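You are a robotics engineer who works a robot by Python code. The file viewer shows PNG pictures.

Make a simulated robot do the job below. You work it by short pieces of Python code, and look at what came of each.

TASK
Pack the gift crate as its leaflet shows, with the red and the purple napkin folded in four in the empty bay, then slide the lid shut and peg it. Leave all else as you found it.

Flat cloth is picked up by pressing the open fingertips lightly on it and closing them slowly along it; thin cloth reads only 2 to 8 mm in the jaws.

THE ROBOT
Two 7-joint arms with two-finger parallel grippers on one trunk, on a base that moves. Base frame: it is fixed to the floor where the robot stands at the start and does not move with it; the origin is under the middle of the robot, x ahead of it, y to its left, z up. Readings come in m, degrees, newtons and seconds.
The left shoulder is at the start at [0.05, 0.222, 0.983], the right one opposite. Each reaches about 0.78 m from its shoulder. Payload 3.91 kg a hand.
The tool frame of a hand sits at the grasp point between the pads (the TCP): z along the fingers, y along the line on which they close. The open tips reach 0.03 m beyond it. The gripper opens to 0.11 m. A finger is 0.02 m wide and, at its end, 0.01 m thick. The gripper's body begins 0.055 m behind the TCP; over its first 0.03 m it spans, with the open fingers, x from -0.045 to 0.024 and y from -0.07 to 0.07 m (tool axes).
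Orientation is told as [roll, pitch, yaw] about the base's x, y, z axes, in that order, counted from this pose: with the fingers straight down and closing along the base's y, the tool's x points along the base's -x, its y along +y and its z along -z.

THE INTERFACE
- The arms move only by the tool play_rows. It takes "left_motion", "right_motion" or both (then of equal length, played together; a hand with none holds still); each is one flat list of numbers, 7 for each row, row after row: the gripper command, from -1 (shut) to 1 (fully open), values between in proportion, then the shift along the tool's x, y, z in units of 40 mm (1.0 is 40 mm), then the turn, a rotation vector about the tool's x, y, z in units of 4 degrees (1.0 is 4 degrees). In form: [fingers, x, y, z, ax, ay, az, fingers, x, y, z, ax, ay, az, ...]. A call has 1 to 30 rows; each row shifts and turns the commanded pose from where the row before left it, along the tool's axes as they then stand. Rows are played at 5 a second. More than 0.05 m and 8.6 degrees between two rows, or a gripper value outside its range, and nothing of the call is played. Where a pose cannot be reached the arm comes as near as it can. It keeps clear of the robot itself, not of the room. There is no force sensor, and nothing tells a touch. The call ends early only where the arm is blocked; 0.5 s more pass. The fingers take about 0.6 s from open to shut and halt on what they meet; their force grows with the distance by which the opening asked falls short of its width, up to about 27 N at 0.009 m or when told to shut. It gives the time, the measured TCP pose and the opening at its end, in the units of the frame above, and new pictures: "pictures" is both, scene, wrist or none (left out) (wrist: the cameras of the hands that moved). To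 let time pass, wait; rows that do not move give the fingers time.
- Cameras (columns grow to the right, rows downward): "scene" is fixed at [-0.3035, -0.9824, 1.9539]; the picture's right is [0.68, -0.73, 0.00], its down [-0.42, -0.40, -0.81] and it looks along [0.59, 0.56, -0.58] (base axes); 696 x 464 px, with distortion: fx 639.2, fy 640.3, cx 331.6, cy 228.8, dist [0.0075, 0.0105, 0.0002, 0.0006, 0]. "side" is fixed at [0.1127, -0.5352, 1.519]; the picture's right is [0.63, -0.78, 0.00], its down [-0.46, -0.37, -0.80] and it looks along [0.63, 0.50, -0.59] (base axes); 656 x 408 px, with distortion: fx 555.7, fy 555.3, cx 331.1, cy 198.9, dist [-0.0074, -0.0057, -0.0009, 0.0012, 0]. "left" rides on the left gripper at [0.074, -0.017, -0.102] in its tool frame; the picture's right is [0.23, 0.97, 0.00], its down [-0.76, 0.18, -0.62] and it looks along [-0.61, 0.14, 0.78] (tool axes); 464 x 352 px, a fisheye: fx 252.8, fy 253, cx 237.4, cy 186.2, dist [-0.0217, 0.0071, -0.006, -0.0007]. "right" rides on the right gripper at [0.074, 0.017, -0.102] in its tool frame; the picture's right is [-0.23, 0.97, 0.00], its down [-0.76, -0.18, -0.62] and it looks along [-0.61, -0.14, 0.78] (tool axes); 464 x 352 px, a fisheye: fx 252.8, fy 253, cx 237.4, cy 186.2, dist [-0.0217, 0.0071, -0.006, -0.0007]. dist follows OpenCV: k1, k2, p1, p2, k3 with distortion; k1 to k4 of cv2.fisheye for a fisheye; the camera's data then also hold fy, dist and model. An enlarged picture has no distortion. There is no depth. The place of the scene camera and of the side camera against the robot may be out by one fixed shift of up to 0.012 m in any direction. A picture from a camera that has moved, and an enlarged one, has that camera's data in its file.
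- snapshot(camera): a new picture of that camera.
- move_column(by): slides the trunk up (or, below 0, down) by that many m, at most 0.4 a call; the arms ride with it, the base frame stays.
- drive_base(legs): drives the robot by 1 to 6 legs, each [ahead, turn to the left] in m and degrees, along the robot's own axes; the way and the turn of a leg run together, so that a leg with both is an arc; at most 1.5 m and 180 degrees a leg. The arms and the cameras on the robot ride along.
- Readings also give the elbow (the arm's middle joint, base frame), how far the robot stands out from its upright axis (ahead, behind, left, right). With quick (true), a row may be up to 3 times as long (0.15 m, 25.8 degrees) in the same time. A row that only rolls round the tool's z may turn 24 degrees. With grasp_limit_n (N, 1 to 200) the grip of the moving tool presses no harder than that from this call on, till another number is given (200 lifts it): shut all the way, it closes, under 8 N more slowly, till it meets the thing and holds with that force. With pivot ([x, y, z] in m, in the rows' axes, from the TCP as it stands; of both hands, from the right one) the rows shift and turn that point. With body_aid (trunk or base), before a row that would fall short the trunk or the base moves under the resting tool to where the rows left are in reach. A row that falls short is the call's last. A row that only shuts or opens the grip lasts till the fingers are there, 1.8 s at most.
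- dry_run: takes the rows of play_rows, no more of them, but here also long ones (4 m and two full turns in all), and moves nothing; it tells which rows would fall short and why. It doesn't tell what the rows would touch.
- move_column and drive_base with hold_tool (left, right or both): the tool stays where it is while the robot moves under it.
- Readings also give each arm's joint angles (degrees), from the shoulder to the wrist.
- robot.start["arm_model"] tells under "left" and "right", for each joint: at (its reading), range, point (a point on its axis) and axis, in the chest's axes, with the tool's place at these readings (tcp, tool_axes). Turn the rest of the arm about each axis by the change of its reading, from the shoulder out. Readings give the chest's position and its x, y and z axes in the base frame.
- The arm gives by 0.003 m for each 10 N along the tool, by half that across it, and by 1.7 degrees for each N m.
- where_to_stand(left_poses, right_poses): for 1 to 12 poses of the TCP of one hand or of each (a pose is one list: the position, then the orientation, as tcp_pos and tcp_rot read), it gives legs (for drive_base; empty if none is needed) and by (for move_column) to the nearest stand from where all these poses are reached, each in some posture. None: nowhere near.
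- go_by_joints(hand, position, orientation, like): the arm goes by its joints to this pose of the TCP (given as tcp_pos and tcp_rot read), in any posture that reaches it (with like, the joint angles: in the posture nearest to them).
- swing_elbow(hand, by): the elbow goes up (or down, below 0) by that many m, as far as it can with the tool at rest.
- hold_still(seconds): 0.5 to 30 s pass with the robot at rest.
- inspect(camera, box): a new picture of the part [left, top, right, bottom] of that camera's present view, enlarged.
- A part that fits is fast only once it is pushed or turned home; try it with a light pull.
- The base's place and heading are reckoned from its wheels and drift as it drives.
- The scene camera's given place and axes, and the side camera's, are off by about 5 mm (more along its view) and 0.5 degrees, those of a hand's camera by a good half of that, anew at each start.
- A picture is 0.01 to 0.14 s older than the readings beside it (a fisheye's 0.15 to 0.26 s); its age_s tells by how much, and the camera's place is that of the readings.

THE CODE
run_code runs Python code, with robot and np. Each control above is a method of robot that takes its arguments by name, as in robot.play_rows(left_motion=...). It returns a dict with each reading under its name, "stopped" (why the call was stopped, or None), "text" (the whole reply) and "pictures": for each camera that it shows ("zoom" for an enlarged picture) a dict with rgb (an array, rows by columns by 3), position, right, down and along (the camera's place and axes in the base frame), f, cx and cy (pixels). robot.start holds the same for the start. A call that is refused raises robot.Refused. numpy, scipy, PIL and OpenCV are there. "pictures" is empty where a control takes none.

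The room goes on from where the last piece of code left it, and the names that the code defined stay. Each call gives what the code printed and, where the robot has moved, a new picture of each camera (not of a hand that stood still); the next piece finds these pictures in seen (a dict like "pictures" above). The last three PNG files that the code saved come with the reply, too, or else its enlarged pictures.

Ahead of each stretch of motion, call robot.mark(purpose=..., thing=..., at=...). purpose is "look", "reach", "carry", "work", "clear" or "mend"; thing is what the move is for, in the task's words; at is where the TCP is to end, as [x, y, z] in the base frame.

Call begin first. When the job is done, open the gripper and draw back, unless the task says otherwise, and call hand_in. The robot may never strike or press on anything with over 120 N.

Request:
begin()

```text
The code runs in /workdir/runs/start0.
time_s: 0.0
left_tcp_pos: [0.4618, 0.0181, 1.0267]
left_tcp_rot: [0.0, 0.0, -0.1]
left_grip_width: 0.1099
left_joint angles: [114.5, 8.2, -81.1, 65.3, -72.0, 110.7, -117.7]
left_elbow: [0.3195, 0.2445, 1.1094]
right_tcp_pos: [0.3699, -0.2813, 0.9992]
right_tcp_rot: [0.0, 0.0, 0.0]
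right_grip_width: 0.1098
right_joint angles: [-16.6, 133.0, 34.6, 105.6, -47.7, 88.9, -145.3]
right_elbow: [0.127, -0.4294, 1.1851]
trunk travel left (down, up): [-0.225, 0.257]
robot x, y, heading: [-0.0001, 0.0033, 0.2]
stands out: [0.506, 0.293, 0.312, 0.507]
chest position: [0.0004, 0.0, 0.9826]
chest axes: [[1.0, 0.0, 0.0], [0.0, 1.0, 0.0], [0.0, 0.0, 1.0]]
at 0 s; pictures: scene, right, left, side
```

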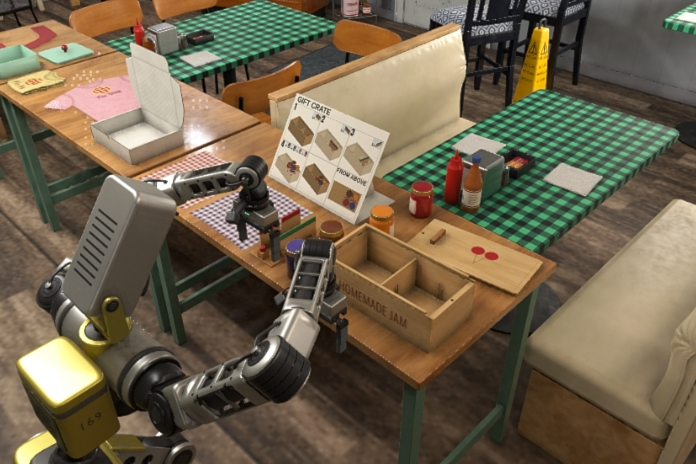

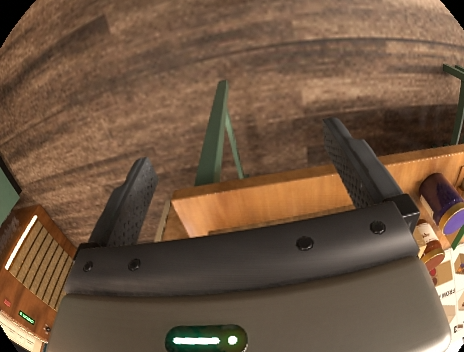

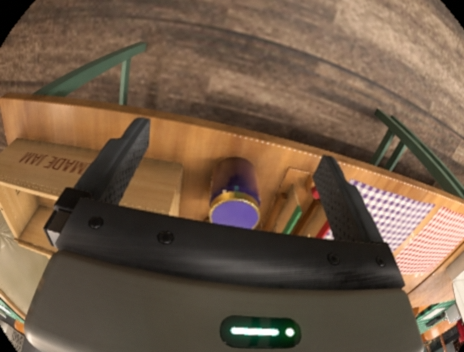

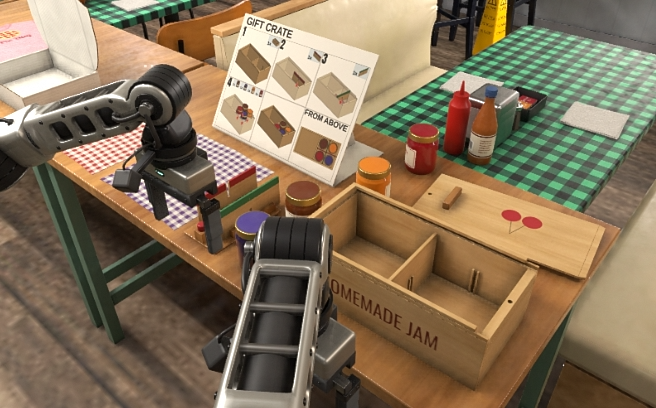

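```python
from PIL import Image
import cv2, json
print(robot.start.keys())
print(json.dumps(robot.start["arm_model"], default=str))
def save(p,name):
    Image.fromarray(p['rgb']).save(name)
r=robot.inspect(camera="side", box=[205,5,385,190])
print(r['text'])
z=r['pictures']['zoom']; print(z.keys(), z['rgb'].shape)
save(z,'a.png')
r=robot.inspect(camera="side", box=[300,160,620,400]); save(r['pictures']['zoom'],'b.png')
r=robot.inspect(camera="side", box=[170,140,340,280]); save(r['pictures']['zoom'],'c.png')
```

```text
dict_keys(['stopped', 'text', 'time_s', 'left_tcp_pos', 'left_tcp_rot', 'left_grip_width', 'left_joint angles', 'left_elbow', 'right_tcp_pos', 'right_tcp_rot', 'right_grip_width', 'right_joint angles', 'right_elbow', 'trunk travel left (down, up)', 'robot x, y, heading', 'stands out', 'chest position', 'chest axes', 'pictures', 'arm_model'])
{"left": {"at": [114.46, 8.24, -81.06, 65.33, -72.02, 110.67, -117.68], "range": [[-66.0, 170.0], [-23.0, 147.0], [-147.0, 147.0], [2.0, 144.0], [-164.0, 164.0], [-115.0, 115.0], [-172.0, 172.0]], "point": [[0.05, 0.1578, 0.0], [0.05, 0.2222, 0.0], [0.1304, 0.235, 0.0366], [0.3194, 0.2454, 0.126], [0.3753, 0.1798, 0.1643], [0.4604, 0.0175, 0.2334], [0.4604, 0.0175, 0.1784]], "axis": [[0.0, -1.0, 0.0], [-0.4141, 0.0, 0.9102], [-0.9008, -0.1434, -0.4099], [0.4294, -0.1539, -0.8899], [-0.4347, 0.8285, -0.353], [0.8855, 0.4646, 0.0001], [-0.0001, 0.0, 1.0]], "slides": [false, false, false, false, false, false, false], "tcp": [0.4604, 0.0175, 0.0434], "tool_axes": [[-1.0, -0.0001, -0.0001], [-0.0001, 1.0, 0.0], [0.0001, 0.0, -1.0]]}, "right": {"at": [-16.65, 132.95, 34.61, 105.57, -47.72, 88.93, -145.3], "range": [[-66.0, 170.0], [-23.0, 147.0], [-147.0, 147.0], [2.0, 144.0], [-164.0, 164.0], [-115.0, 115.0], [-172.0, 172.0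]], "point": [[0.05, -0.1578, 0.0], [0.05, -0.2222, 0.0], [0.0674, -0.2876, 0.0583], [0.1263, -0.4323, 0.1975], [0.2106, -0.3919, 0.2093], [0.3716, -0.2804, 0.2056], [0.3716, -0.2804, 0.1506]], "axis": [[0.0, -1.0, 0.0], [-0.9581, 0.0, 0.2865], [0.1952, -0.7319, 0.6529], [-0.3715, 0.5609, 0.7399], [0.8219, 0.5693, -0.0188], [-0.5694, 0.8221, 0.0002], [-0.0003, 0.0001, -1.0]], "slides": [false, false, false, false, false, false, false], "tcp": [0.3716, -0.2804, 0.0156], "tool_axes": [[-1.0, -0.0001, 0.0003], [-0.0001, 1.0, 0.0001], [-0.0003, 0.0001, -1.0]]}}
2.22 times; it has an f, cx and cy of its own
dict_keys(['position', 'right', 'down', 'along', 'f', 'cx', 'cy', 'age_s', 'rgb']) (412, 656, 3)
at 0 s; pictures: a.png, b.png, c.png
```

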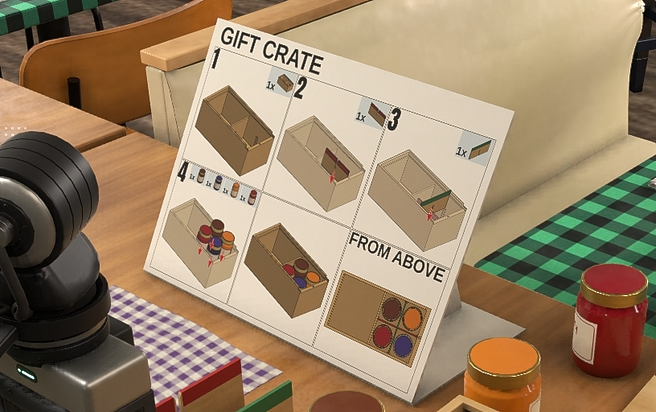

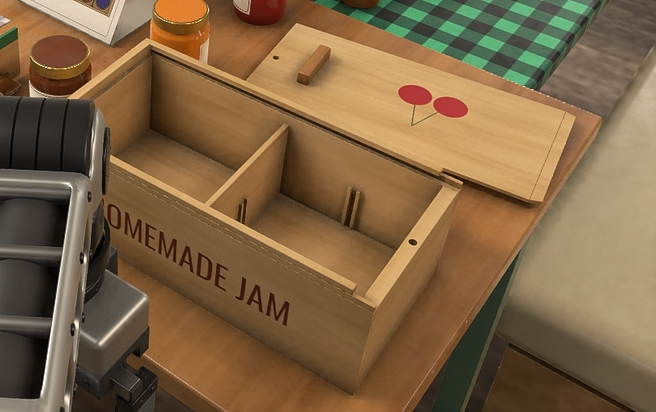

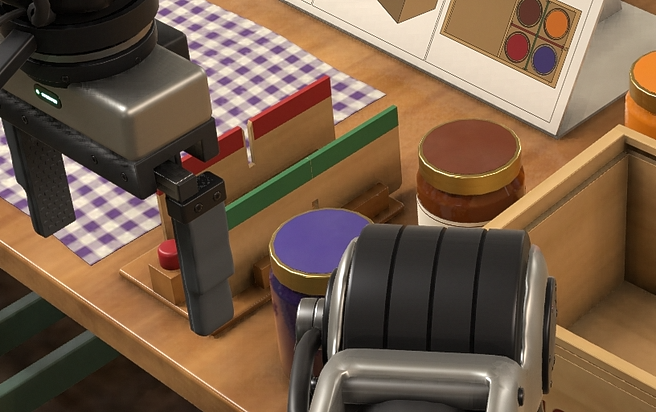

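```python
r=robot.inspect(camera="side", box=[232,18,342,93]); save(r['pictures']['zoom'],'a.png')
r=robot.inspect(camera="side", box=[285,50,385,120]); save(r['pictures']['zoom'],'b.png')
r=robot.inspect(camera="side", box=[212,75,362,180]); save(r['pictures']['zoom'],'c.png')
for k,v in robot.start['pictures'].items():
    print(k,{a:b for a,b in v.items() if a!='rgb'})
```

```text
scene {'position': array([-0.3035, -0.9824,  1.9539]), 'right': array([ 0.6847, -0.7288,  0.    ]), 'down': array([-0.4227, -0.3971, -0.8146]), 'along': array([ 0.5937,  0.5578, -0.58  ]), 'f': 639.2, 'cx': 331.6, 'cy': 228.8, 'fy': 640.3, 'dist': array([0.0075, 0.0105, 0.0002, 0.0006, 0.    ]), 'model': 'radial', 'age_s': 0.079}
right {'position': array([ 0.2983, -0.2626,  1.1007]), 'right': array([ 0.2279,  0.9737, -0.0011]), 'down': array([ 0.7625, -0.1778,  0.6222]), 'along': array([ 0.6056, -0.1427, -0.7829]), 'f': 252.8, 'cx': 237.4, 'cy': 186.2, 'fy': 253.0, 'dist': array([-0.0217,  0.0071, -0.006 , -0.0007]), 'model': 'fisheye', 'age_s': 0.239}
left {'position': array([3.8640e-01, 1.0000e-04, 1.1291e+00]), 'right': array([-2.269e-01,  9.739e-01, -2.000e-04]), 'down': array([0.762 , 0.1776, 0.6228]), 'along': array([ 0.6066,  0.1411, -0.7824]), 'f': 252.8, 'cx': 237.4, 'cy': 186.2, 'fy': 253.0, 'dist': array([-0.0217,  0.0071, -0.006 , -0.0007]), 'model': 'fisheye', 'age_s': 0.175}
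side {'position': array([ 0.1127, -0.5352,  1.519 ]), 'right': array([ 0.6259, -0.7799,  0.    ]), 'down': array([-0.4636, -0.3721, -0.8041]), 'along': array([ 0.6272,  0.5033, -0.5944]), 'f': 555.7, 'cx': 331.1, 'cy': 198.9, 'fy': 555.3, 'dist': array([-0.0074, -0.0057, -0.0009,  0.0012,  0.    ]), 'model': 'radial', 'age_s': 0.092}
at 0 s; pictures: a.png, b.png, c.png
```

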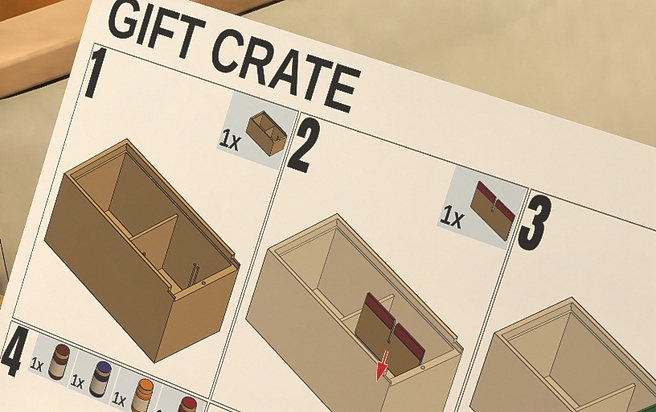

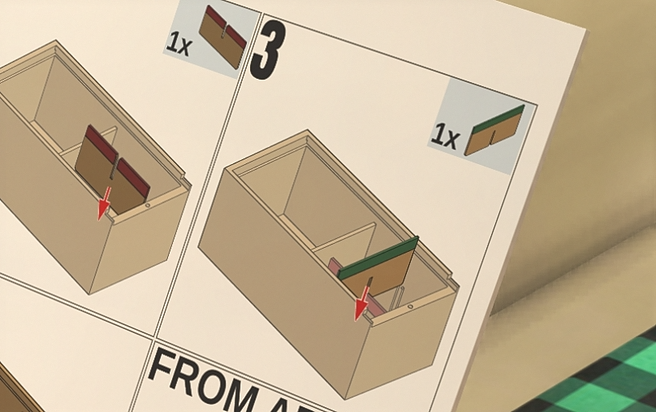

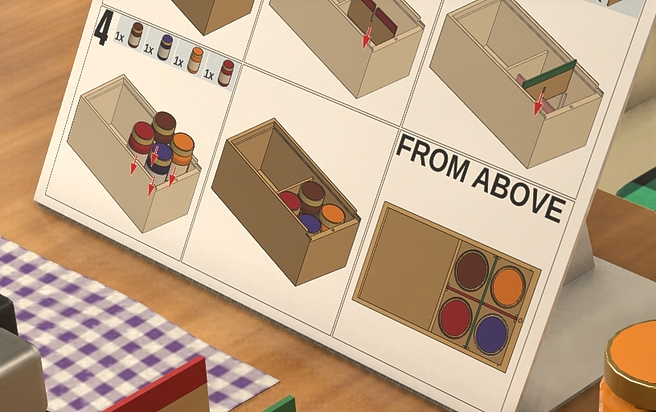

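```python
from scipy.spatial.transform import Rotation as Ro
from scipy.optimize import least_squares
np.set_printoptions(precision=4,suppress=True,linewidth=160)
def camR(p): return np.array([p['right'],p['down'],p['along']],float)
def ray(p,uv):
    K=np.array([[p['f'],0,p['cx']],[0,p.get('fy',p['f']),p['cy']],[0,0,1.]])
    pt=np.array([[uv]],float)
    m=p.get('model')
    if m=='fisheye': n=cv2.fisheye.undistortPoints(pt,K,np.array(p['dist'],float))[0,0]
    elif m=='radial': n=cv2.undistortPoints(pt,K,np.array(p['dist'],float))[0,0]
    else: n=np.array([(uv[0]-K[0,2])/K[0,0],(uv[1]-K[1,2])/K[1,1]])
    d=camR(p).T@np.array([n[0],n[1],1.]); return np.array(p['position'],float),d/np.linalg.norm(d)
def proj(p,X):
    X=np.atleast_2d(np.array(X,float)); c=(X-p['position'])@camR(p).T
    K=np.array([[p['f'],0,p['cx']],[0,p.get('fy',p['f']),p['cy']],[0,0,1.]])
    m=p.get('model')
    if m=='fisheye':
        rr=np.hypot(c[:,0],c[:,1]); th=np.arctan2(rr,c[:,2]); k=p['dist']
        td=th*(1+k[0]*th**2+k[1]*th**4+k[2]*th**6+k[3]*th**8); s=td/np.maximum(rr,1e-9)
        return np.c_[K[0,0]*c[:,0]*s+K[0,2],K[1,1]*c[:,1]*s+K[1,2]]
    if m=='radial':
        return cv2.projectPoints(c,np.zeros(3),np.zeros(3),K,np.array(p['dist'],float))[0][:,0]
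    return np.c_[K[0,0]*c[:,0]/c[:,2]+K[0,2],K[1,1]*c[:,1]/c[:,2]+K[1,2]]
def onz(p,uv,z):
    o,d=ray(p,uv); return o+d*(z-o[2])/d[2]
def tri(*obs):
    A=np.zeros((3,3));b=np.zeros(3);rs=[]
    for p,uv in obs:
        o,d=ray(p,uv); M=np.eye(3)-np.outer(d,d); A+=M;b+=M@o; rs.append((o,M))
    X=np.linalg.solve(A,b); return X,[round(float(np.linalg.norm(M@(X-o))),4) for o,M in rs]
Z={}
def zoom(cam,box,name,fn=None):
    r=robot.inspect(camera=cam,box=[int(b) for b in box]); p=r['pictures']['zoom']; Z[name]=p
    save(p,(fn or name)+'.png'); return p
S0=robot.start['pictures']
zoom('scene',[320,200,560,360],'sc_crate')
zoom('scene',[230,175,400,290],'sc_jars')
zoom('scene',[130,140,310,260],'sc_nap')
```

```text
at 0 s; pictures: sc_crate.png, sc_jars.png, sc_nap.png
```

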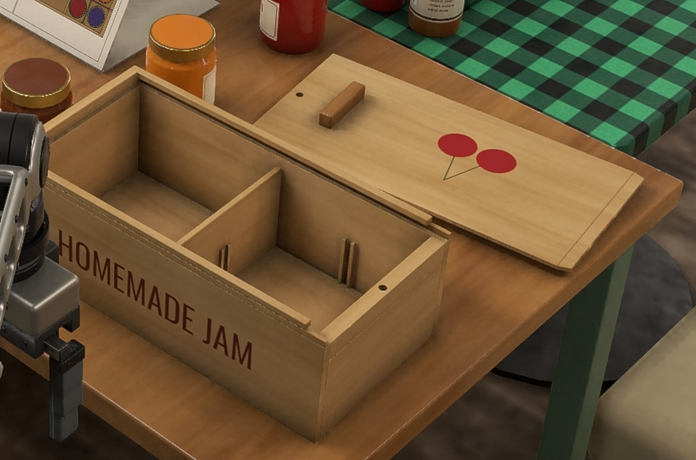

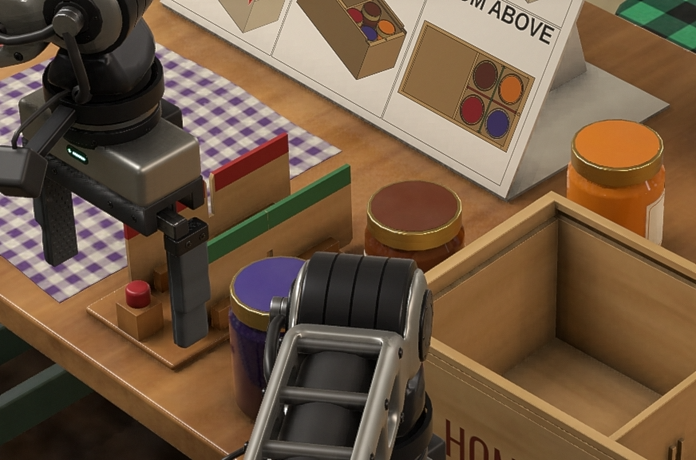

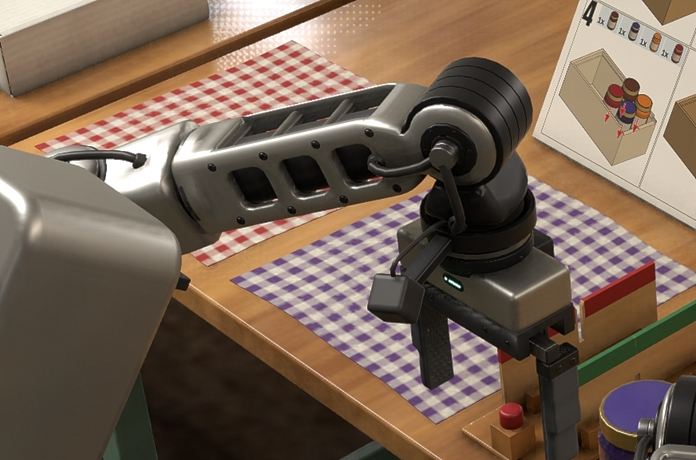

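```python
zoom('left',[150,130,350,260],'l0a')
zoom('left',[0,80,200,270],'l0b')
zoom('right',[150,120,464,300],'r0a')
```

```text
at 0 s; pictures: l0a.png, l0b.png, r0a.png
```

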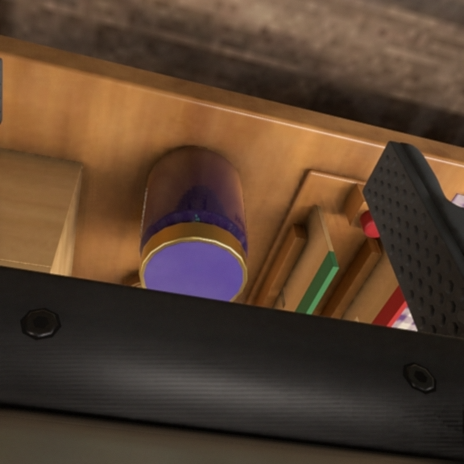

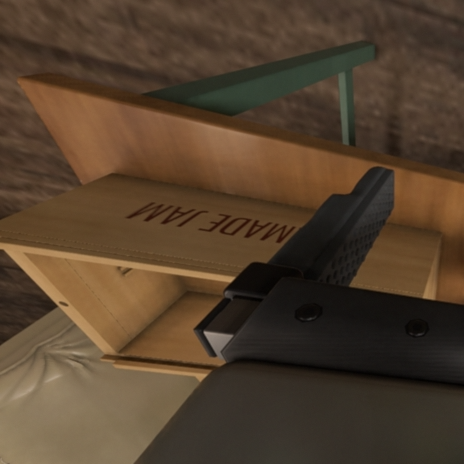

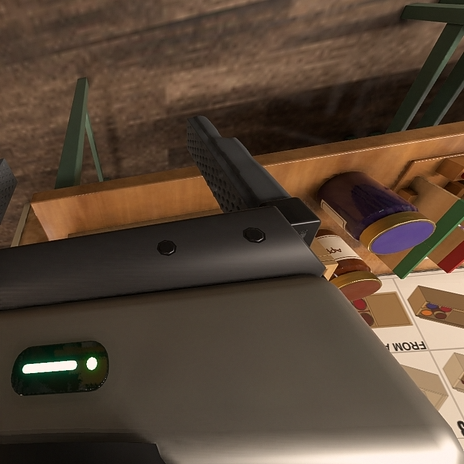

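```python
zoom('side',[300,160,620,400],'sd_crate')
zoom('side',[170,140,340,280],'sd_jars')
print('purple lid',tri((Z['l0a'],(193,270)),(Z['r0a'],(400,237))))
print('purple lid',tri((Z['l0a'],(193,270)),(Z['r0a'],(400,237)),(Z['sd_jars'],(322,238)),(Z['sc_jars'],(277,284))))
print('table corner',tri((Z['l0b'],(18,80)),(Z['r0a'],(31,203))), tri((Z['l0b'],(18,80)),(Z['r0a'],(31,203)),(S0['scene'],(417,384))))
print('crate NR bottom',tri((Z['l0b'],(112,173)),(Z['sc_crate'],(317,443)),(Z['sd_crate'],(356,395))))
print('hole',tri((Z['l0b'],(63,303)),(Z['sc_crate'],(382.5,288)),(Z['sd_crate'],(413,241.5))))
print('peg',tri((Z['l0a'],(372,226)),(Z['sc_jars'],(137,288)),(Z['sd_jars'],(170,247))))
```

```text
purple lid (array([0.6157, 0.0491, 0.8956]), [0.0012, 0.0012])
purple lid (array([0.6346, 0.0545, 0.8913]), [0.012, 0.009, 0.008, 0.0218])
table corner (array([ 0.5405, -0.4319,  0.7951]), [0.0008, 0.0008]) (array([ 0.5506, -0.4389,  0.792 ]), [0.0073, 0.0075, 0.0138])
crate NR bottom (array([ 0.6391, -0.4019,  0.7968]), [0.0121, 0.0175, 0.0086])
hole (array([ 0.7309, -0.3929,  0.9068]), [0.0103, 0.0156, 0.0102])
peg (array([0.6045, 0.1674, 0.8502]), [0.0134, 0.0201, 0.0077])
at 0 s; pictures: sd_crate.png, sd_jars.png
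```

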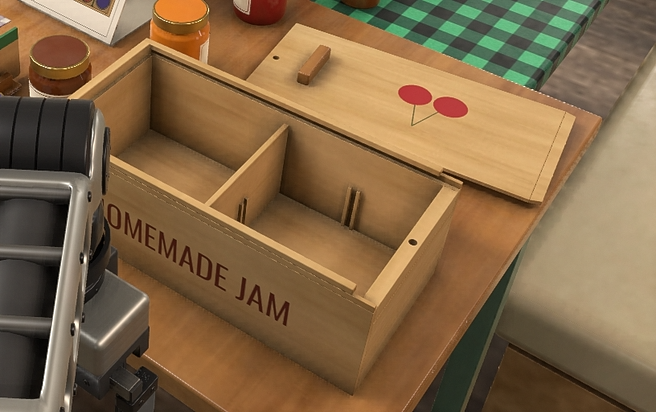

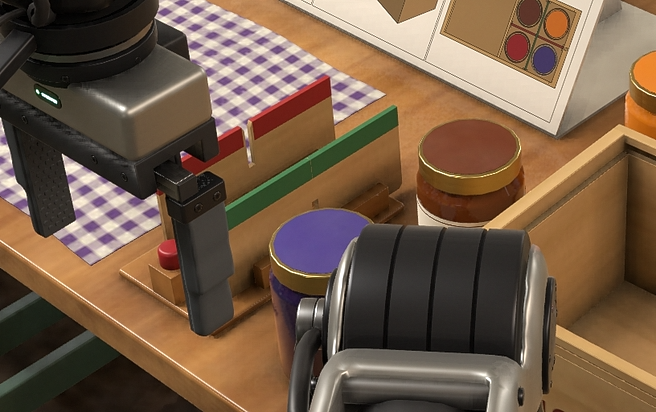

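```python
def Rtool(rpy): 
    return Ro.from_euler('xyz',rpy,degrees=True).as_matrix()@np.diag([-1.,1,-1])
def rpy_of(R): return Ro.from_matrix(R@np.diag([-1.,1,-1])).as_euler('xyz',degrees=True)
ST=robot.start
def tips(st,h):
    P=np.array(st[h+'_tcp_pos']);R=Rtool(st[h+'_tcp_rot']);w=st[h+'_grip_width']/2
    return np.array([P+R@np.array([sx*0.01,sy*(w+t),0.03]) for sy in(-1,1) for t in(0,0.01) for sx in(-1,1)])
def overlay(p,pts,name,col=(0,255,0),scale=1,lines=None):
    im=p['rgb'].copy()
    if scale!=1: im=cv2.resize(im,None,fx=scale,fy=scale,interpolation=cv2.INTER_CUBIC)
    if pts is not None and len(pts):
        for u in proj(p,pts): cv2.circle(im,(int(round((u[0]+.5)*scale-.5)),int(round((u[1]+.5)*scale-.5))),2,col,-1)
    if lines is not None:
        for a,b in lines:
            u=(proj(p,np.linspace(a,b,12))+.5)*scale-.5
            cv2.polylines(im,[np.round(u*16).astype(np.int32)],False,col,1,cv2.LINE_AA,4)
    Image.fromarray(im).save(name+'.png')
print(proj(S0['scene'],tips(ST,'left')).mean(0),proj(S0['scene'],tips(ST,'right')).mean(0),proj(S0['side'],tips(ST,'left')).mean(0))
p=zoom('scene',[205,195,321,272],'sc_lf'); overlay(p,tips(ST,'left'),'sc_lf')
p=zoom('scene',[275,290,391,367],'sc_rf'); overlay(p,tips(ST,'right'),'sc_rf')
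p=zoom('side',[130,185,250,265],'sd_lf'); overlay(p,tips(ST,'left'),'sd_lf')
```

```text
[248.2832 253.1064] [308.6744 341.5917] [185.7943 235.392 ]
at 0 s; pictures: sc_lf.png, sc_rf.png, sd_lf.png
```

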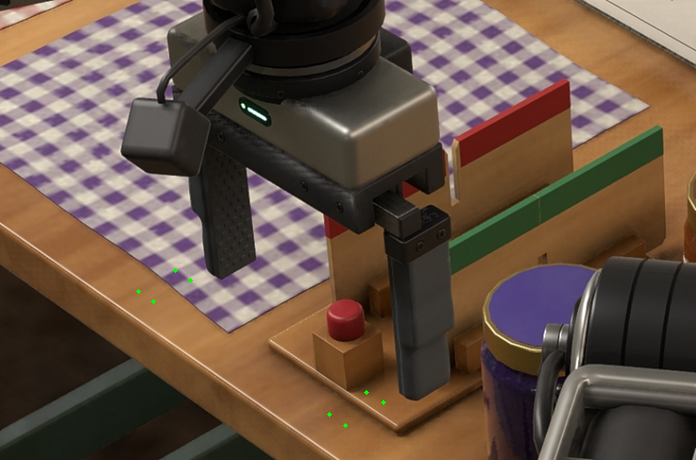

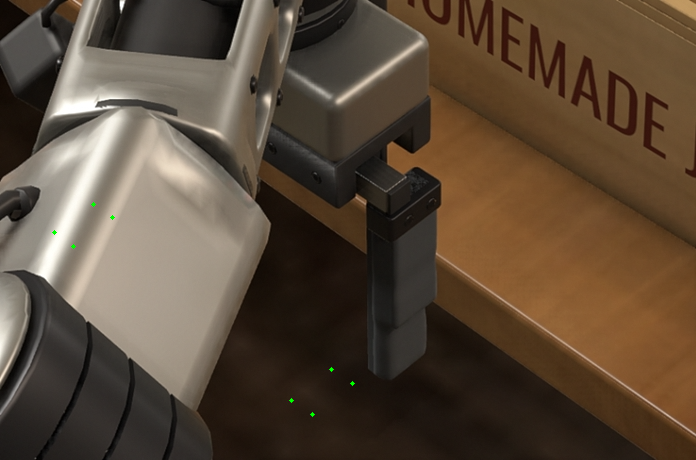

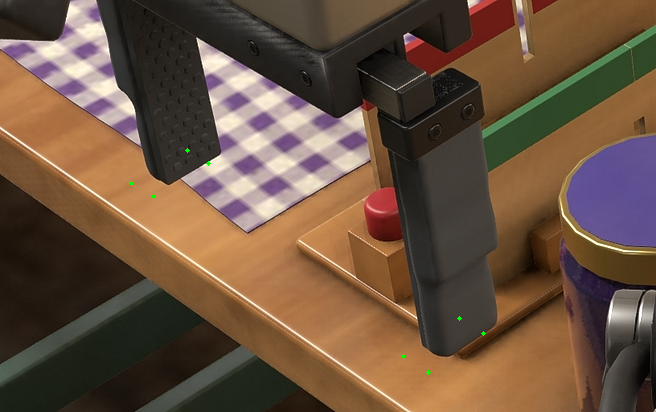

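```python
def tipX(st,h,sx,sy,t):  # sx: base-ish tool x sign
    P=np.array(st[h+'_tcp_pos']);R=Rtool(st[h+'_tcp_rot']);w=st[h+'_grip_width']/2
    return P+R@np.array([sx*0.01,sy*(w+t),0.03])
KN=[('sc_lf',(220,279),tipX(ST,'left',1,1,0)),('sc_lf',(256,262),tipX(ST,'left',-1,1,0)),
('sc_lf',(411,402),tipX(ST,'left',1,-1,.01)),('sc_lf',(449,385),tipX(ST,'left',-1,-1,.01)),
('sc_rf',(387,381),tipX(ST,'right',1,-1,.01)),('sc_rf',(426,357),tipX(ST,'right',-1,-1,.01)),
('sd_lf',(168,186),tipX(ST,'left',1,1,0)),('sd_lf',(221,160),tipX(ST,'left',-1,1,0)),
('sd_lf',(443,359),tipX(ST,'left',1,-1,.01)),('sd_lf',(497,328),tipX(ST,'left',-1,-1,.01))]
Z['sc_0']=S0['scene'];Z['sd_0']=S0['side'];Z['l0']=S0['left'];Z['r0']=S0['right']
zoom('scene',[250,85,480,238],'sc_leaf')
zoom('side',[205,5,455,185],'sd_leaf')
zoom('side',[30,90,290,255],'sd_nap')
```

```text
at 0 s; pictures: sc_leaf.png, sd_leaf.png, sd_nap.png
```

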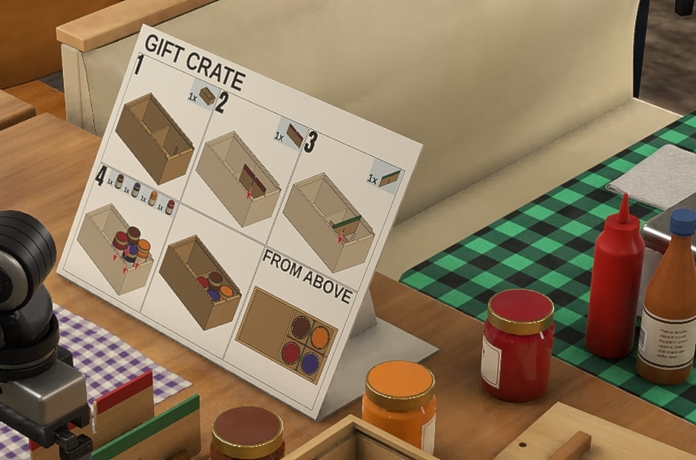

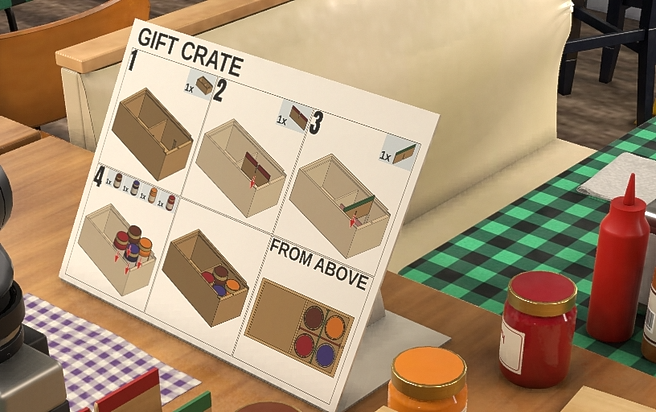

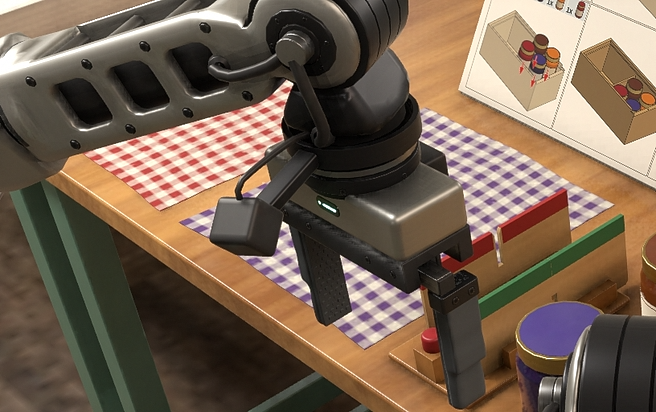

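```python
def camname(n): return {'sc':'scene','sd':'side'}.get(n[:2]) or {'l':'left','r':'right'}[n[0]]
CORR={c:np.zeros(6) for c in('scene','side','left','right')}
def corrected(p,c6):
    q=dict(p); R=camR(p); R2=Ro.from_rotvec(c6[3:]).as_matrix()@R
    q['right'],q['down'],q['along']=R2; q['position']=np.array(p['position'])+R.T@c6[:3]; return q
def C(n): return corrected(Z[n],CORR[camname(n)])
# note: zoom pictures of one camera may have own axes; express corrections in that of the parent
for n in Z: print(n,Z[n]['along'],round(Z[n]['f'],1),round(Z[n]['cx'],1),round(Z[n]['cy'],1))
```

```text
sc_crate [ 0.5937  0.5578 -0.58  ] 1841.0 36.2 82.7
sc_jars [ 0.5937  0.5578 -0.58  ] 2560.7 414.4 214.9
sc_nap [ 0.5937  0.5578 -0.58  ] 2452.9 776.0 340.0
l0a [ 0.6066  0.1411 -0.7824] 533.4 198.9 210.1
l0b [ 0.6066  0.1411 -0.7824] 317.7 511.2 260.3
r0a [ 0.6056 -0.1427 -0.7829] 248.4 97.1 188.6
sd_crate [ 0.6272  0.5033 -0.5944] 948.8 107.4 66.3
sd_jars [ 0.6272  0.5033 -0.5944] 1629.5 551.6 172.8
sc_lf [ 0.5937  0.5578 -0.58  ] 3822.8 758.2 201.9
sc_rf [ 0.5937  0.5578 -0.58  ] 3827.0 339.6 -365.8
sd_lf [ 0.6272  0.5033 -0.5944] 2848.4 1052.7 71.4
sc_0 [ 0.5937  0.5578 -0.58  ] 639.2 331.6 228.8
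sd_0 [ 0.6272  0.5033 -0.5944] 555.7 331.1 198.9
l0 [ 0.6066  0.1411 -0.7824] 252.8 237.4 186.2
r0 [ 0.6056 -0.1427 -0.7829] 252.8 237.4 186.2
sc_leaf [ 0.5937  0.5578 -0.58  ] 1925.1 247.4 432.0
sd_leaf [ 0.6272  0.5033 -0.5944] 1268.3 330.9 443.1
sd_nap [ 0.6272  0.5033 -0.5944] 1379.3 754.5 271.1
at 0 s; pictures: none, as the robot has not moved
```

```python
FE={
'purple':[('l0a',(193,270)),('r0a',(400,237)),('sd_jars',(322,238))],
'tabNR':[('l0b',(18,80)),('r0a',(31,203)),('sc_0',(417,384))],
'crNRb':[('l0b',(112,173)),('sc_crate',(317,443)),('sd_crate',(356,395))],
'hole':[('l0b',(63,303)),('sc_crate',(382.5,288)),('sd_crate',(413,241.5))],
'rackNR':[('l0a',(309,170)),('sc_lf',(400,426)),('sd_lf',(463,352))],
'rackNL':[('sc_lf',(270,340)),('sd_lf',(298,241))],
'leafTL':[('sc_leaf',(143,24)),('sd_leaf',(135,19))],
'leafTR':[('sc_leaf',(423,145)),('sd_leaf',(440,115))],
'leafBL':[('sc_leaf',(57,271)),('sd_leaf',(59,275))],
'leafFoot':[('sc_leaf',(439,350)),('sd_leaf',(451,340))],
'red':[('sc_leaf',(521,305)),('sd_leaf',(542,287))],
'orange':[('sc_leaf',(400,379)),('sd_leaf',(429,366))],
'brown':[('sc_jars',(414,206)),('sd_jars',(470,147))],
'lidhole':[('sc_crate',(299.5,95)),('sd_crate',(276,57.5))],
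'lidFL':[('sc_crate',(333,54)),('sd_crate',(297,23))],
'lidFR':[('sc_crate',(643,177)),('sd_crate',(574,115))],
'tabFR':[('sc_crate',(683,182)),('sd_crate',(601,117))],
'crFLt':[('sc_crate',(136,66)),('sd_crate',(148,39))],
'pNR':[('sc_lf',(228,333)),('sd_lf',(247,233))],
'pFR':[('sc_lf',(649,106)),('sd_jars',(386,95))],
'pNL':[('sc_nap',(231,280)),('sd_nap',(180,222))],
'rNR':[('sc_nap',(207,266)),('sd_nap',(162,210))],
'gFT':[('sc_lf',(661,126)),('sd_jars',(396,105))],
'rFT':[('sc_lf',(567,80)),('sd_jars',(328,76))],
}
TAB=['tabNR','crNRb','tabFR','pNR','pFR','pNL','rNR']
def BA(FE,KN,TAB,verbose=True):
    names=list(FE); cams=list(CORR)
    X0=[tri(*[(C(n),uv) for n,uv in FE[k]])[0] for k in names]
    for i,k in enumerate(names):
        if all(camname(n) in('scene','side') for n,_ in FE[k]): X0[i]=onz(C(FE[k][0][0]),FE[k][0][1],0.85)
    x0=np.r_[np.concatenate([CORR[c] for c in cams]),np.concatenate(X0),0.79]
    rays={}
    def cray(n,uv):
        if (n,uv) not in rays: rays[(n,uv)]=camR(Z[n])@ray(Z[n],uv)[1]
        return rays[(n,uv)]
    def res(x,det=False):
        cc={c:x[6*i:6*i+6] for i,c in enumerate(cams)}; RR={c:Ro.from_rotvec(cc[c][3:]).as_matrix() for c in cams}
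        out=[];D=[]
        def ob(n,uv,X,s=1):
            c=camname(n);R=camR(Z[n]); v=RR[c]@(R@(X-Z[n]['position'])-cc[c][:3]); v/=np.linalg.norm(v)
            e=v-cray(n,uv); sig={'scene':.0005,'side':.0006}.get(c,.003)*s; out.extend(e/sig); return round(float(np.linalg.norm(e)/sig),1)
        for i,k in enumerate(names):
            X=x[24+3*i:27+3*i]; D.append((k,X,[ob(n,uv,X) for n,uv in FE[k]]))
            if k in TAB: out.append((X[2]-x[-1])/.001)
        for n,uv,X in KN: D.append((n,X,ob(n,uv,X,2)))
        for c in cams:
            f=c in('scene','side'); out.extend(cc[c][:3]/(.008 if f else .002)); out.extend(cc[c][3:]/(.007 if f else .004))
        return D if det else np.array(out)
    s=least_squares(res,x0,x_scale=.01)
    for i,c in enumerate(cams): CORR[c]=s.x[6*i:6*i+6]
    D=res(s.x,True)
    if verbose:
        for d in D: print(*d)
        print(CORR,'table',s.x[-1])
    return {d[0]:d[1] for d in D[:len(names)]},s.x[-1]
PT,ZT=BA(FE,KN,TAB)
def topview(p,z,x0,x1,y0,y1,res,name=None,grid=0.05):
    xs=np.arange(x1,x0,-res);ys=np.arange(y1,y0,-res)
    XX,YY=np.meshgrid(xs,ys,indexing='ij'); P=np.c_[XX.ravel(),YY.ravel(),np.full(XX.size,z)]
    u=proj(p,P).reshape(len(xs),len(ys),2).astype(np.float32)
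    im=cv2.remap(p['rgb'],u[...,0],u[...,1],cv2.INTER_CUBIC)
    if grid:
        for gx in np.arange(np.ceil(x0/grid)*grid,x1,grid):
            r=int(round((x1-gx)/res)); im[r:r+1,::4]=(0,255,255); cv2.putText(im,'%.2f'%gx,(0,r),0,.35,(255,255,255),1)
        for gy in np.arange(np.ceil(y0/grid)*grid,y1,grid):
            c=int(round((y1-gy)/res)); im[::4,c:c+1]=(0,255,255); cv2.putText(im,'%.2f'%gy,(c,10),0,.35,(255,255,255),1)
    if name: Image.fromarray(im).save(name+'.png')
    return im
topview(C('sd_0'),ZT,0.4,1.2,-0.6,0.9,0.0013,'top1',0.1);topview(C('sc_0'),ZT,0.4,1.2,-0.6,0.9,0.0013,'top2',0.1)
```

```text
purple [0.6209 0.0547 0.8994] [2.3, 1.2, 1.9]
tabNR [ 0.5382 -0.4278  0.7953] [2.7, 0.8, 1.8]
crNRb [ 0.6298 -0.3943  0.796 ] [0.9, 1.0, 0.6]
hole [ 0.7187 -0.3847  0.908 ] [0.5, 0.4, 0.4]
rackNR [0.5939 0.1385 0.7961] [0.6, 1.4, 1.3]
rackNL [0.5889 0.2262 0.8065] [0.3, 0.2]
leafTL [1.0723 0.5155 1.0606] [0.2, 0.1]
leafTR [1.0563 0.0946 1.0615] [0.1, 0.1]
leafBL [0.9088 0.5022 0.8141] [0.1, 0.1]
leafFoot [1.1047 0.0961 0.7915] [0.6, 0.5]
red [ 1.1063 -0.0053  0.8922] [0.4, 0.3]
orange [ 0.9144 -0.0024  0.8939] [0.0, 0.0]
brown [0.7522 0.0499 0.8975] [0.1, 0.1]
lidhole [ 1.0032 -0.0925  0.8117] [0.2, 0.2]
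lidFL [ 1.0821 -0.0774  0.8168] [0.2, 0.2]
lidFR [ 1.1213 -0.4245  0.8129] [0.1, 0.1]
tabFR [ 1.1632 -0.4485  0.7953] [0.4, 0.4]
crFLt [ 0.8119 -0.0285  0.9164] [0.5, 0.3]
pNR [0.587  0.2575 0.7955] [0.4, 0.3]
pFR [0.8704 0.2447 0.7955] [0.3, 0.2]
pNL [0.5977 0.5372 0.7955] [0.5, 0.4]
rNR [0.5979 0.569  0.7953] [1.3, 1.0]
gFT [0.7819 0.1452 0.8744] [0.3, 0.2]
rFT [0.7693 0.199  0.8833] [0.2, 0.2]
sc_lf [0.4519 0.0731 0.9967] 0.3
sc_lf [0.4719 0.073  0.9967] 0.8
sc_lf [ 0.4517 -0.0468  0.9967] 0.4
sc_lf [ 0.4717 -0.0469  0.9967] 1.3
sc_rf [ 0.3599 -0.3462  0.9692] 2.0
sc_rf [ 0.3799 -0.3462  0.9692] 0.9
sd_lf [0.4519 0.0731 0.9967] 0.5
sd_lf [0.4719 0.073  0.9967] 1.7
sd_lf [ 0.4517 -0.0468  0.9967] 0.7
sd_lf [ 0.4717 -0.0469  0.9967] 1.4
{'scene': array([-0.0088,  0.0016, -0.0034,  0.0049,  0.0112, -0.0035]), 'side': array([-0.0062,  0.0022, -0.0031,  0.0003, -0.0034,  0.001 ]), 'left': array([ 0.0028,  0.0041, -0.0019,  0.0052, -0.0019, -0.0056]), 'right': array([ 0.0012,  0.0002, -0.0014, -0.0003, -0.0042, -0.0051])} table 0.7954857456353585
at 0 s; pictures: top1.png, top2.png
```

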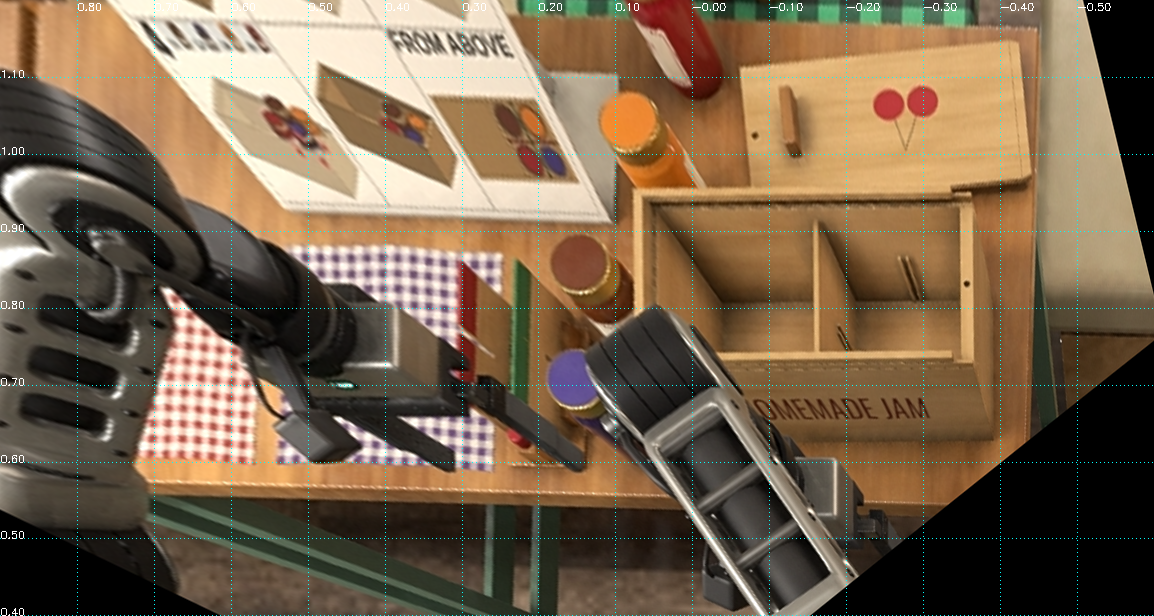

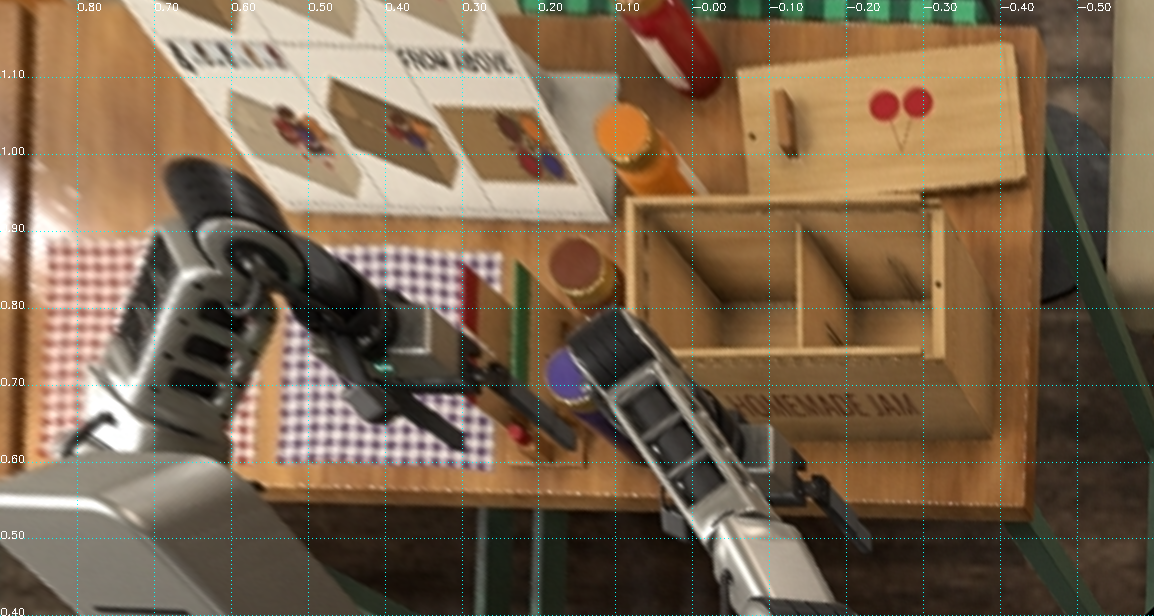

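```python
print(proj(C('sc_0'),[[0,0,0],[0.3,0,0],[0.3,0,0.3],[0,0,0.8],[0,0,0.98],[0.05,-0.222,0.98],[0,0,1.3]]))
zoom('scene',[0,150,470,464],'sc_body')
zoom('scene',[0,300,246,464],'sc_body2')
for P in ([1.106,-0.005,0.88],[1.02,-0.135,0.83],[0.72,-0.72,0.93],[0.72,-0.3,0.88]):
    try:
        r=robot.where_to_stand(right_poses=[P+[0,0,0]]); print(P,r['text'])
    except Exception as e: print(e)
for P in ([0.86,0.83,0.82],[0.69,0.2,0.87]):
    r=robot.where_to_stand(left_poses=[P+[0,0,0]]); print(P,r['text'])
```

```text
[[169.2639 593.7436]
 [248.0488 521.6664]
 [239.3289 465.4871]
 [112.4804 417.7118]
 [ 94.0471 360.9917]
 [178.6635 406.9228]
 [ 52.5751 233.9382]]
[1.106, -0.005, 0.88] legs: [[0.0, 11.3], [0.3824, 0.0], [0.0, 48.7]]
by: -0.1
[1.02, -0.135, 0.83] legs: [[0.0, 9.5], [0.4562, 0.0], [0.0, 5.5]]
by: -0.1
[0.72, -0.72, 0.93] legs: [[0.0, -53.1], [0.375, 0.0], [0.0, 68.1]]
by: 0.0
[0.72, -0.3, 0.88] legs: [[0.225, 0.0]]
by: 0.0
[0.86, 0.83, 0.82] legs: [[0.0, 50.2], [0.5858, 0.0], [0.0, -50.2]]
by: 0.0
[0.69, 0.2, 0.87] legs: [[0.225, 0.0]]
by: 0.0
at 0 s; pictures: scene, side, sc_body.png, sc_body2.png
```

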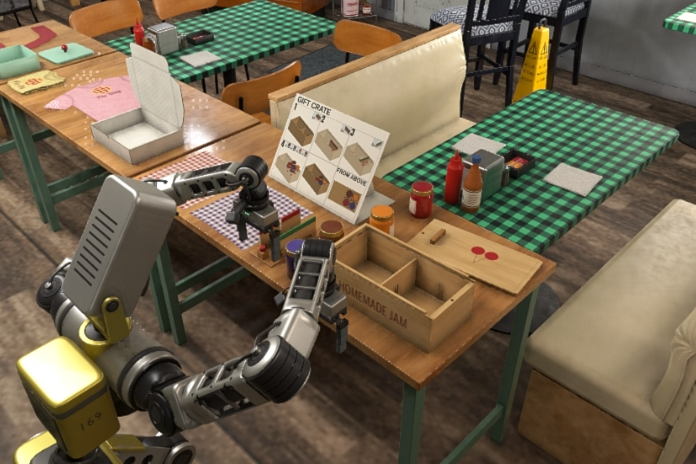

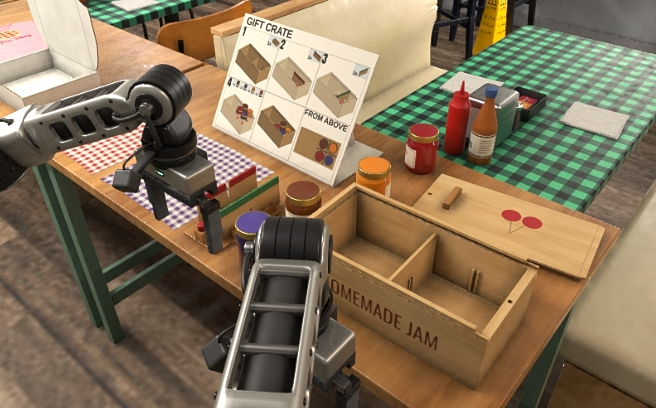

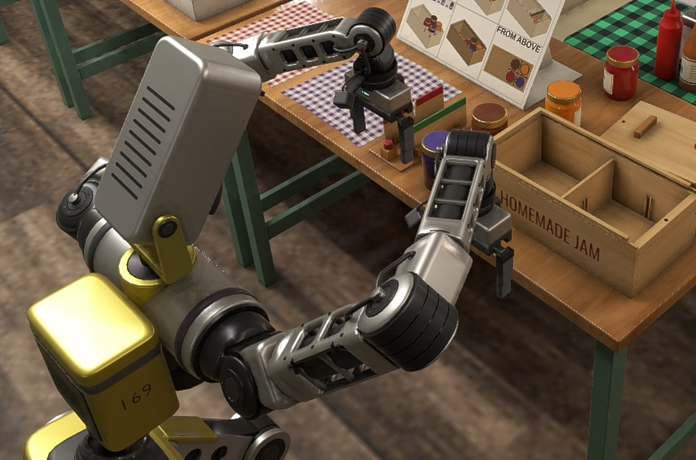

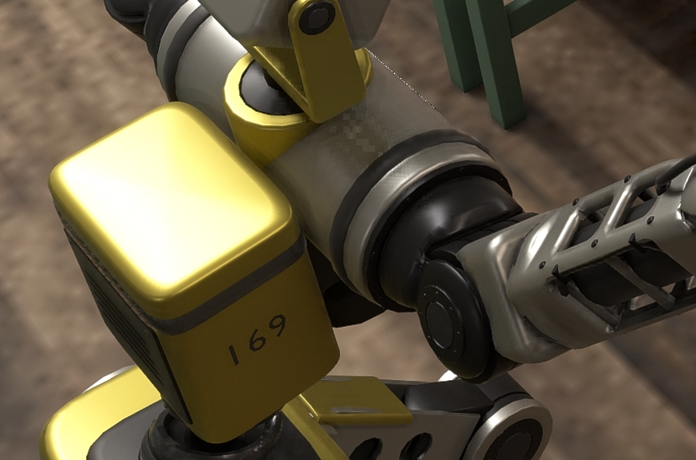

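```python
def ony(p,uv,y):
    o,d=ray(p,uv); return o+d*(y-o[1])/d[1]
def onx(p,uv,x):
    o,d=ray(p,uv); return o+d*(x-o[0])/d[0]
c=C('sc_body2')
for nm,uv in dict(knee=(518,440),kneeedge=(552,425),waist=(215,440),hipback=(45,450),packTLback=(50,175),packbot=(205,440),packbotfront=(338,360),neck=(290,85),sh=(447,320),under=(380,310)).items():
    print(nm,[ony(c,uv,y) for y in (0,-0.06,-0.1)])
print('legs',onz(C('sc_body'),(268,282),0),onz(C('sc_body'),(245,258),0),onz(C('sd_0'),(118,340),0), onz(C('sc_0'),(497,440),0))
print('r leg',onz(Z['r0a'],(84,78),0),onz(Z['l0b'],(374,50),0), 'left cam legs',onz(Z['l0'],(145,47),0),onz(Z['l0'],(378,112),0))
for P in ([1.3,0.2,0.95],[1.5,0.2,0.95],[1.1,0.6,0.95],[1.0,0.0,0.95],[1.05,-0.22,0.95],[1.0,-0.22,0.85]):
    try:
        r=robot.where_to_stand(right_poses=[P+[0,0,0]]); print(P,r['text'].replace('\n',' '))
    except Exception as e: print(e)
AM=ST['arm_model']
def fk(h,q,pts=False):
    m=AM[h]; R=np.eye(3); t=np.zeros(3); out=[]
    for i in range(7):
        p=np.array(m['point'][i]); a=np.array(m['axis'][i]); a=a/np.linalg.norm(a)
        out.append(R@p+t)
        Ri=Ro.from_rotvec(a*np.radians(q[i]-m['at'][i])).as_matrix()
        t=t+R@(p-Ri@p); R=R@Ri
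    P=R@np.array(m['tcp'])+t; Rt=R@np.array(m['tool_axes']).T
    return (P,Rt,np.array(out)) if pts else (P,Rt)
for h in AM:
    print(h,fk(h,AM[h]['at'])[0])
    for q4 in (2,10,20,30,40,60):
        q=list(AM[h]['at']);q[3]=q4; pp=fk(h,q,True)[2]; print(q4,round(np.linalg.norm(pp[5]-pp[1]),4),end='; ')
```

```text
knee [array([0.1394, 0.    , 0.5102]), array([ 0.1117, -0.06  ,  0.5987]), array([ 0.0932, -0.1   ,  0.6578])]
kneeedge [array([ 0.1755, -0.    ,  0.4954]), array([ 0.1456, -0.06  ,  0.5849]), array([ 0.1257, -0.1   ,  0.6446])]
waist [array([-0.098,  0.   ,  0.76 ]), array([-0.1111, -0.06  ,  0.8333]), array([-0.1199, -0.1   ,  0.8821])]
hipback [array([-0.2013,  0.    ,  0.8572]), array([-0.2081, -0.06  ,  0.9245]), array([-0.2126, -0.1   ,  0.9693])]
packTLback [array([-0.1303,  0.    ,  1.0795]), array([-0.1414, -0.06  ,  1.1332]), array([-0.1489, -0.1   ,  1.1689])]
packbot [array([-0.1044,  0.    ,  0.7668]), array([-0.1172, -0.06  ,  0.8396]), array([-0.1257, -0.1   ,  0.8882])]
packbotfront [array([0.0074, 0.    , 0.7551]), array([-0.0122, -0.06  ,  0.8287]), array([-0.0252, -0.1   ,  0.8777])]
neck [array([0.0343, 0.    , 1.0419]), array([ 0.0131, -0.06  ,  1.0978]), array([-0.0011, -0.1   ,  1.1351])]
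sh [array([0.1028, 0.    , 0.7165]), array([ 0.0773, -0.06  ,  0.7924]), array([ 0.0603, -0.1   ,  0.843 ])]
under [array([0.0509, 0.    , 0.7772]), array([ 0.0286, -0.06  ,  0.8494]), array([ 0.0138, -0.1   ,  0.8975])]
legs [0.6178 0.81   0.    ] [0.629  0.9406 0.    ] [ 0.6193  0.8068 -0.    ] [ 1.1101 -0.4143  0.    ]
r leg [ 0.5622 -0.3819  0.    ] [ 0.5756 -0.3752  0.    ] left cam legs [ 0.582  -0.3784  0.    ] [0.6107 0.8088 0.    ]
[1.3, 0.2, 0.95] legs: None by: None
[1.5, 0.2, 0.95] legs: None by: None
[1.1, 0.6, 0.95] legs: [[0.0, 54.5], [0.6452, 0.0], [0.0, 35.5]] by: 0.1
[1.0, 0.0, 0.95] legs: [[0.0, 14.0], [0.3092, 0.0], [0.0, 46.0]] by: 0.1
[1.05, -0.22, 0.95] legs: [[0.0, -11.3], [0.3824, 0.0], [0.0, 71.3]] by: -0.1
[1.0, -0.22, 0.85] legs: [[0.45, 0.0], [0.0, 15.0]] by: -0.1
left [0.4604 0.0175 0.0434]
2 0.5863; 10 0.5869; 20 0.5837; 30 0.576; 40 0.564; 60 0.5272; right [ 0.3716 -0.2804  0.0156]
2 0.5862; 10 0.5868; 20 0.5836; 30 0.576; 40 0.5639; 60 0.5271;
at 0 s; pictures: scene, side
```

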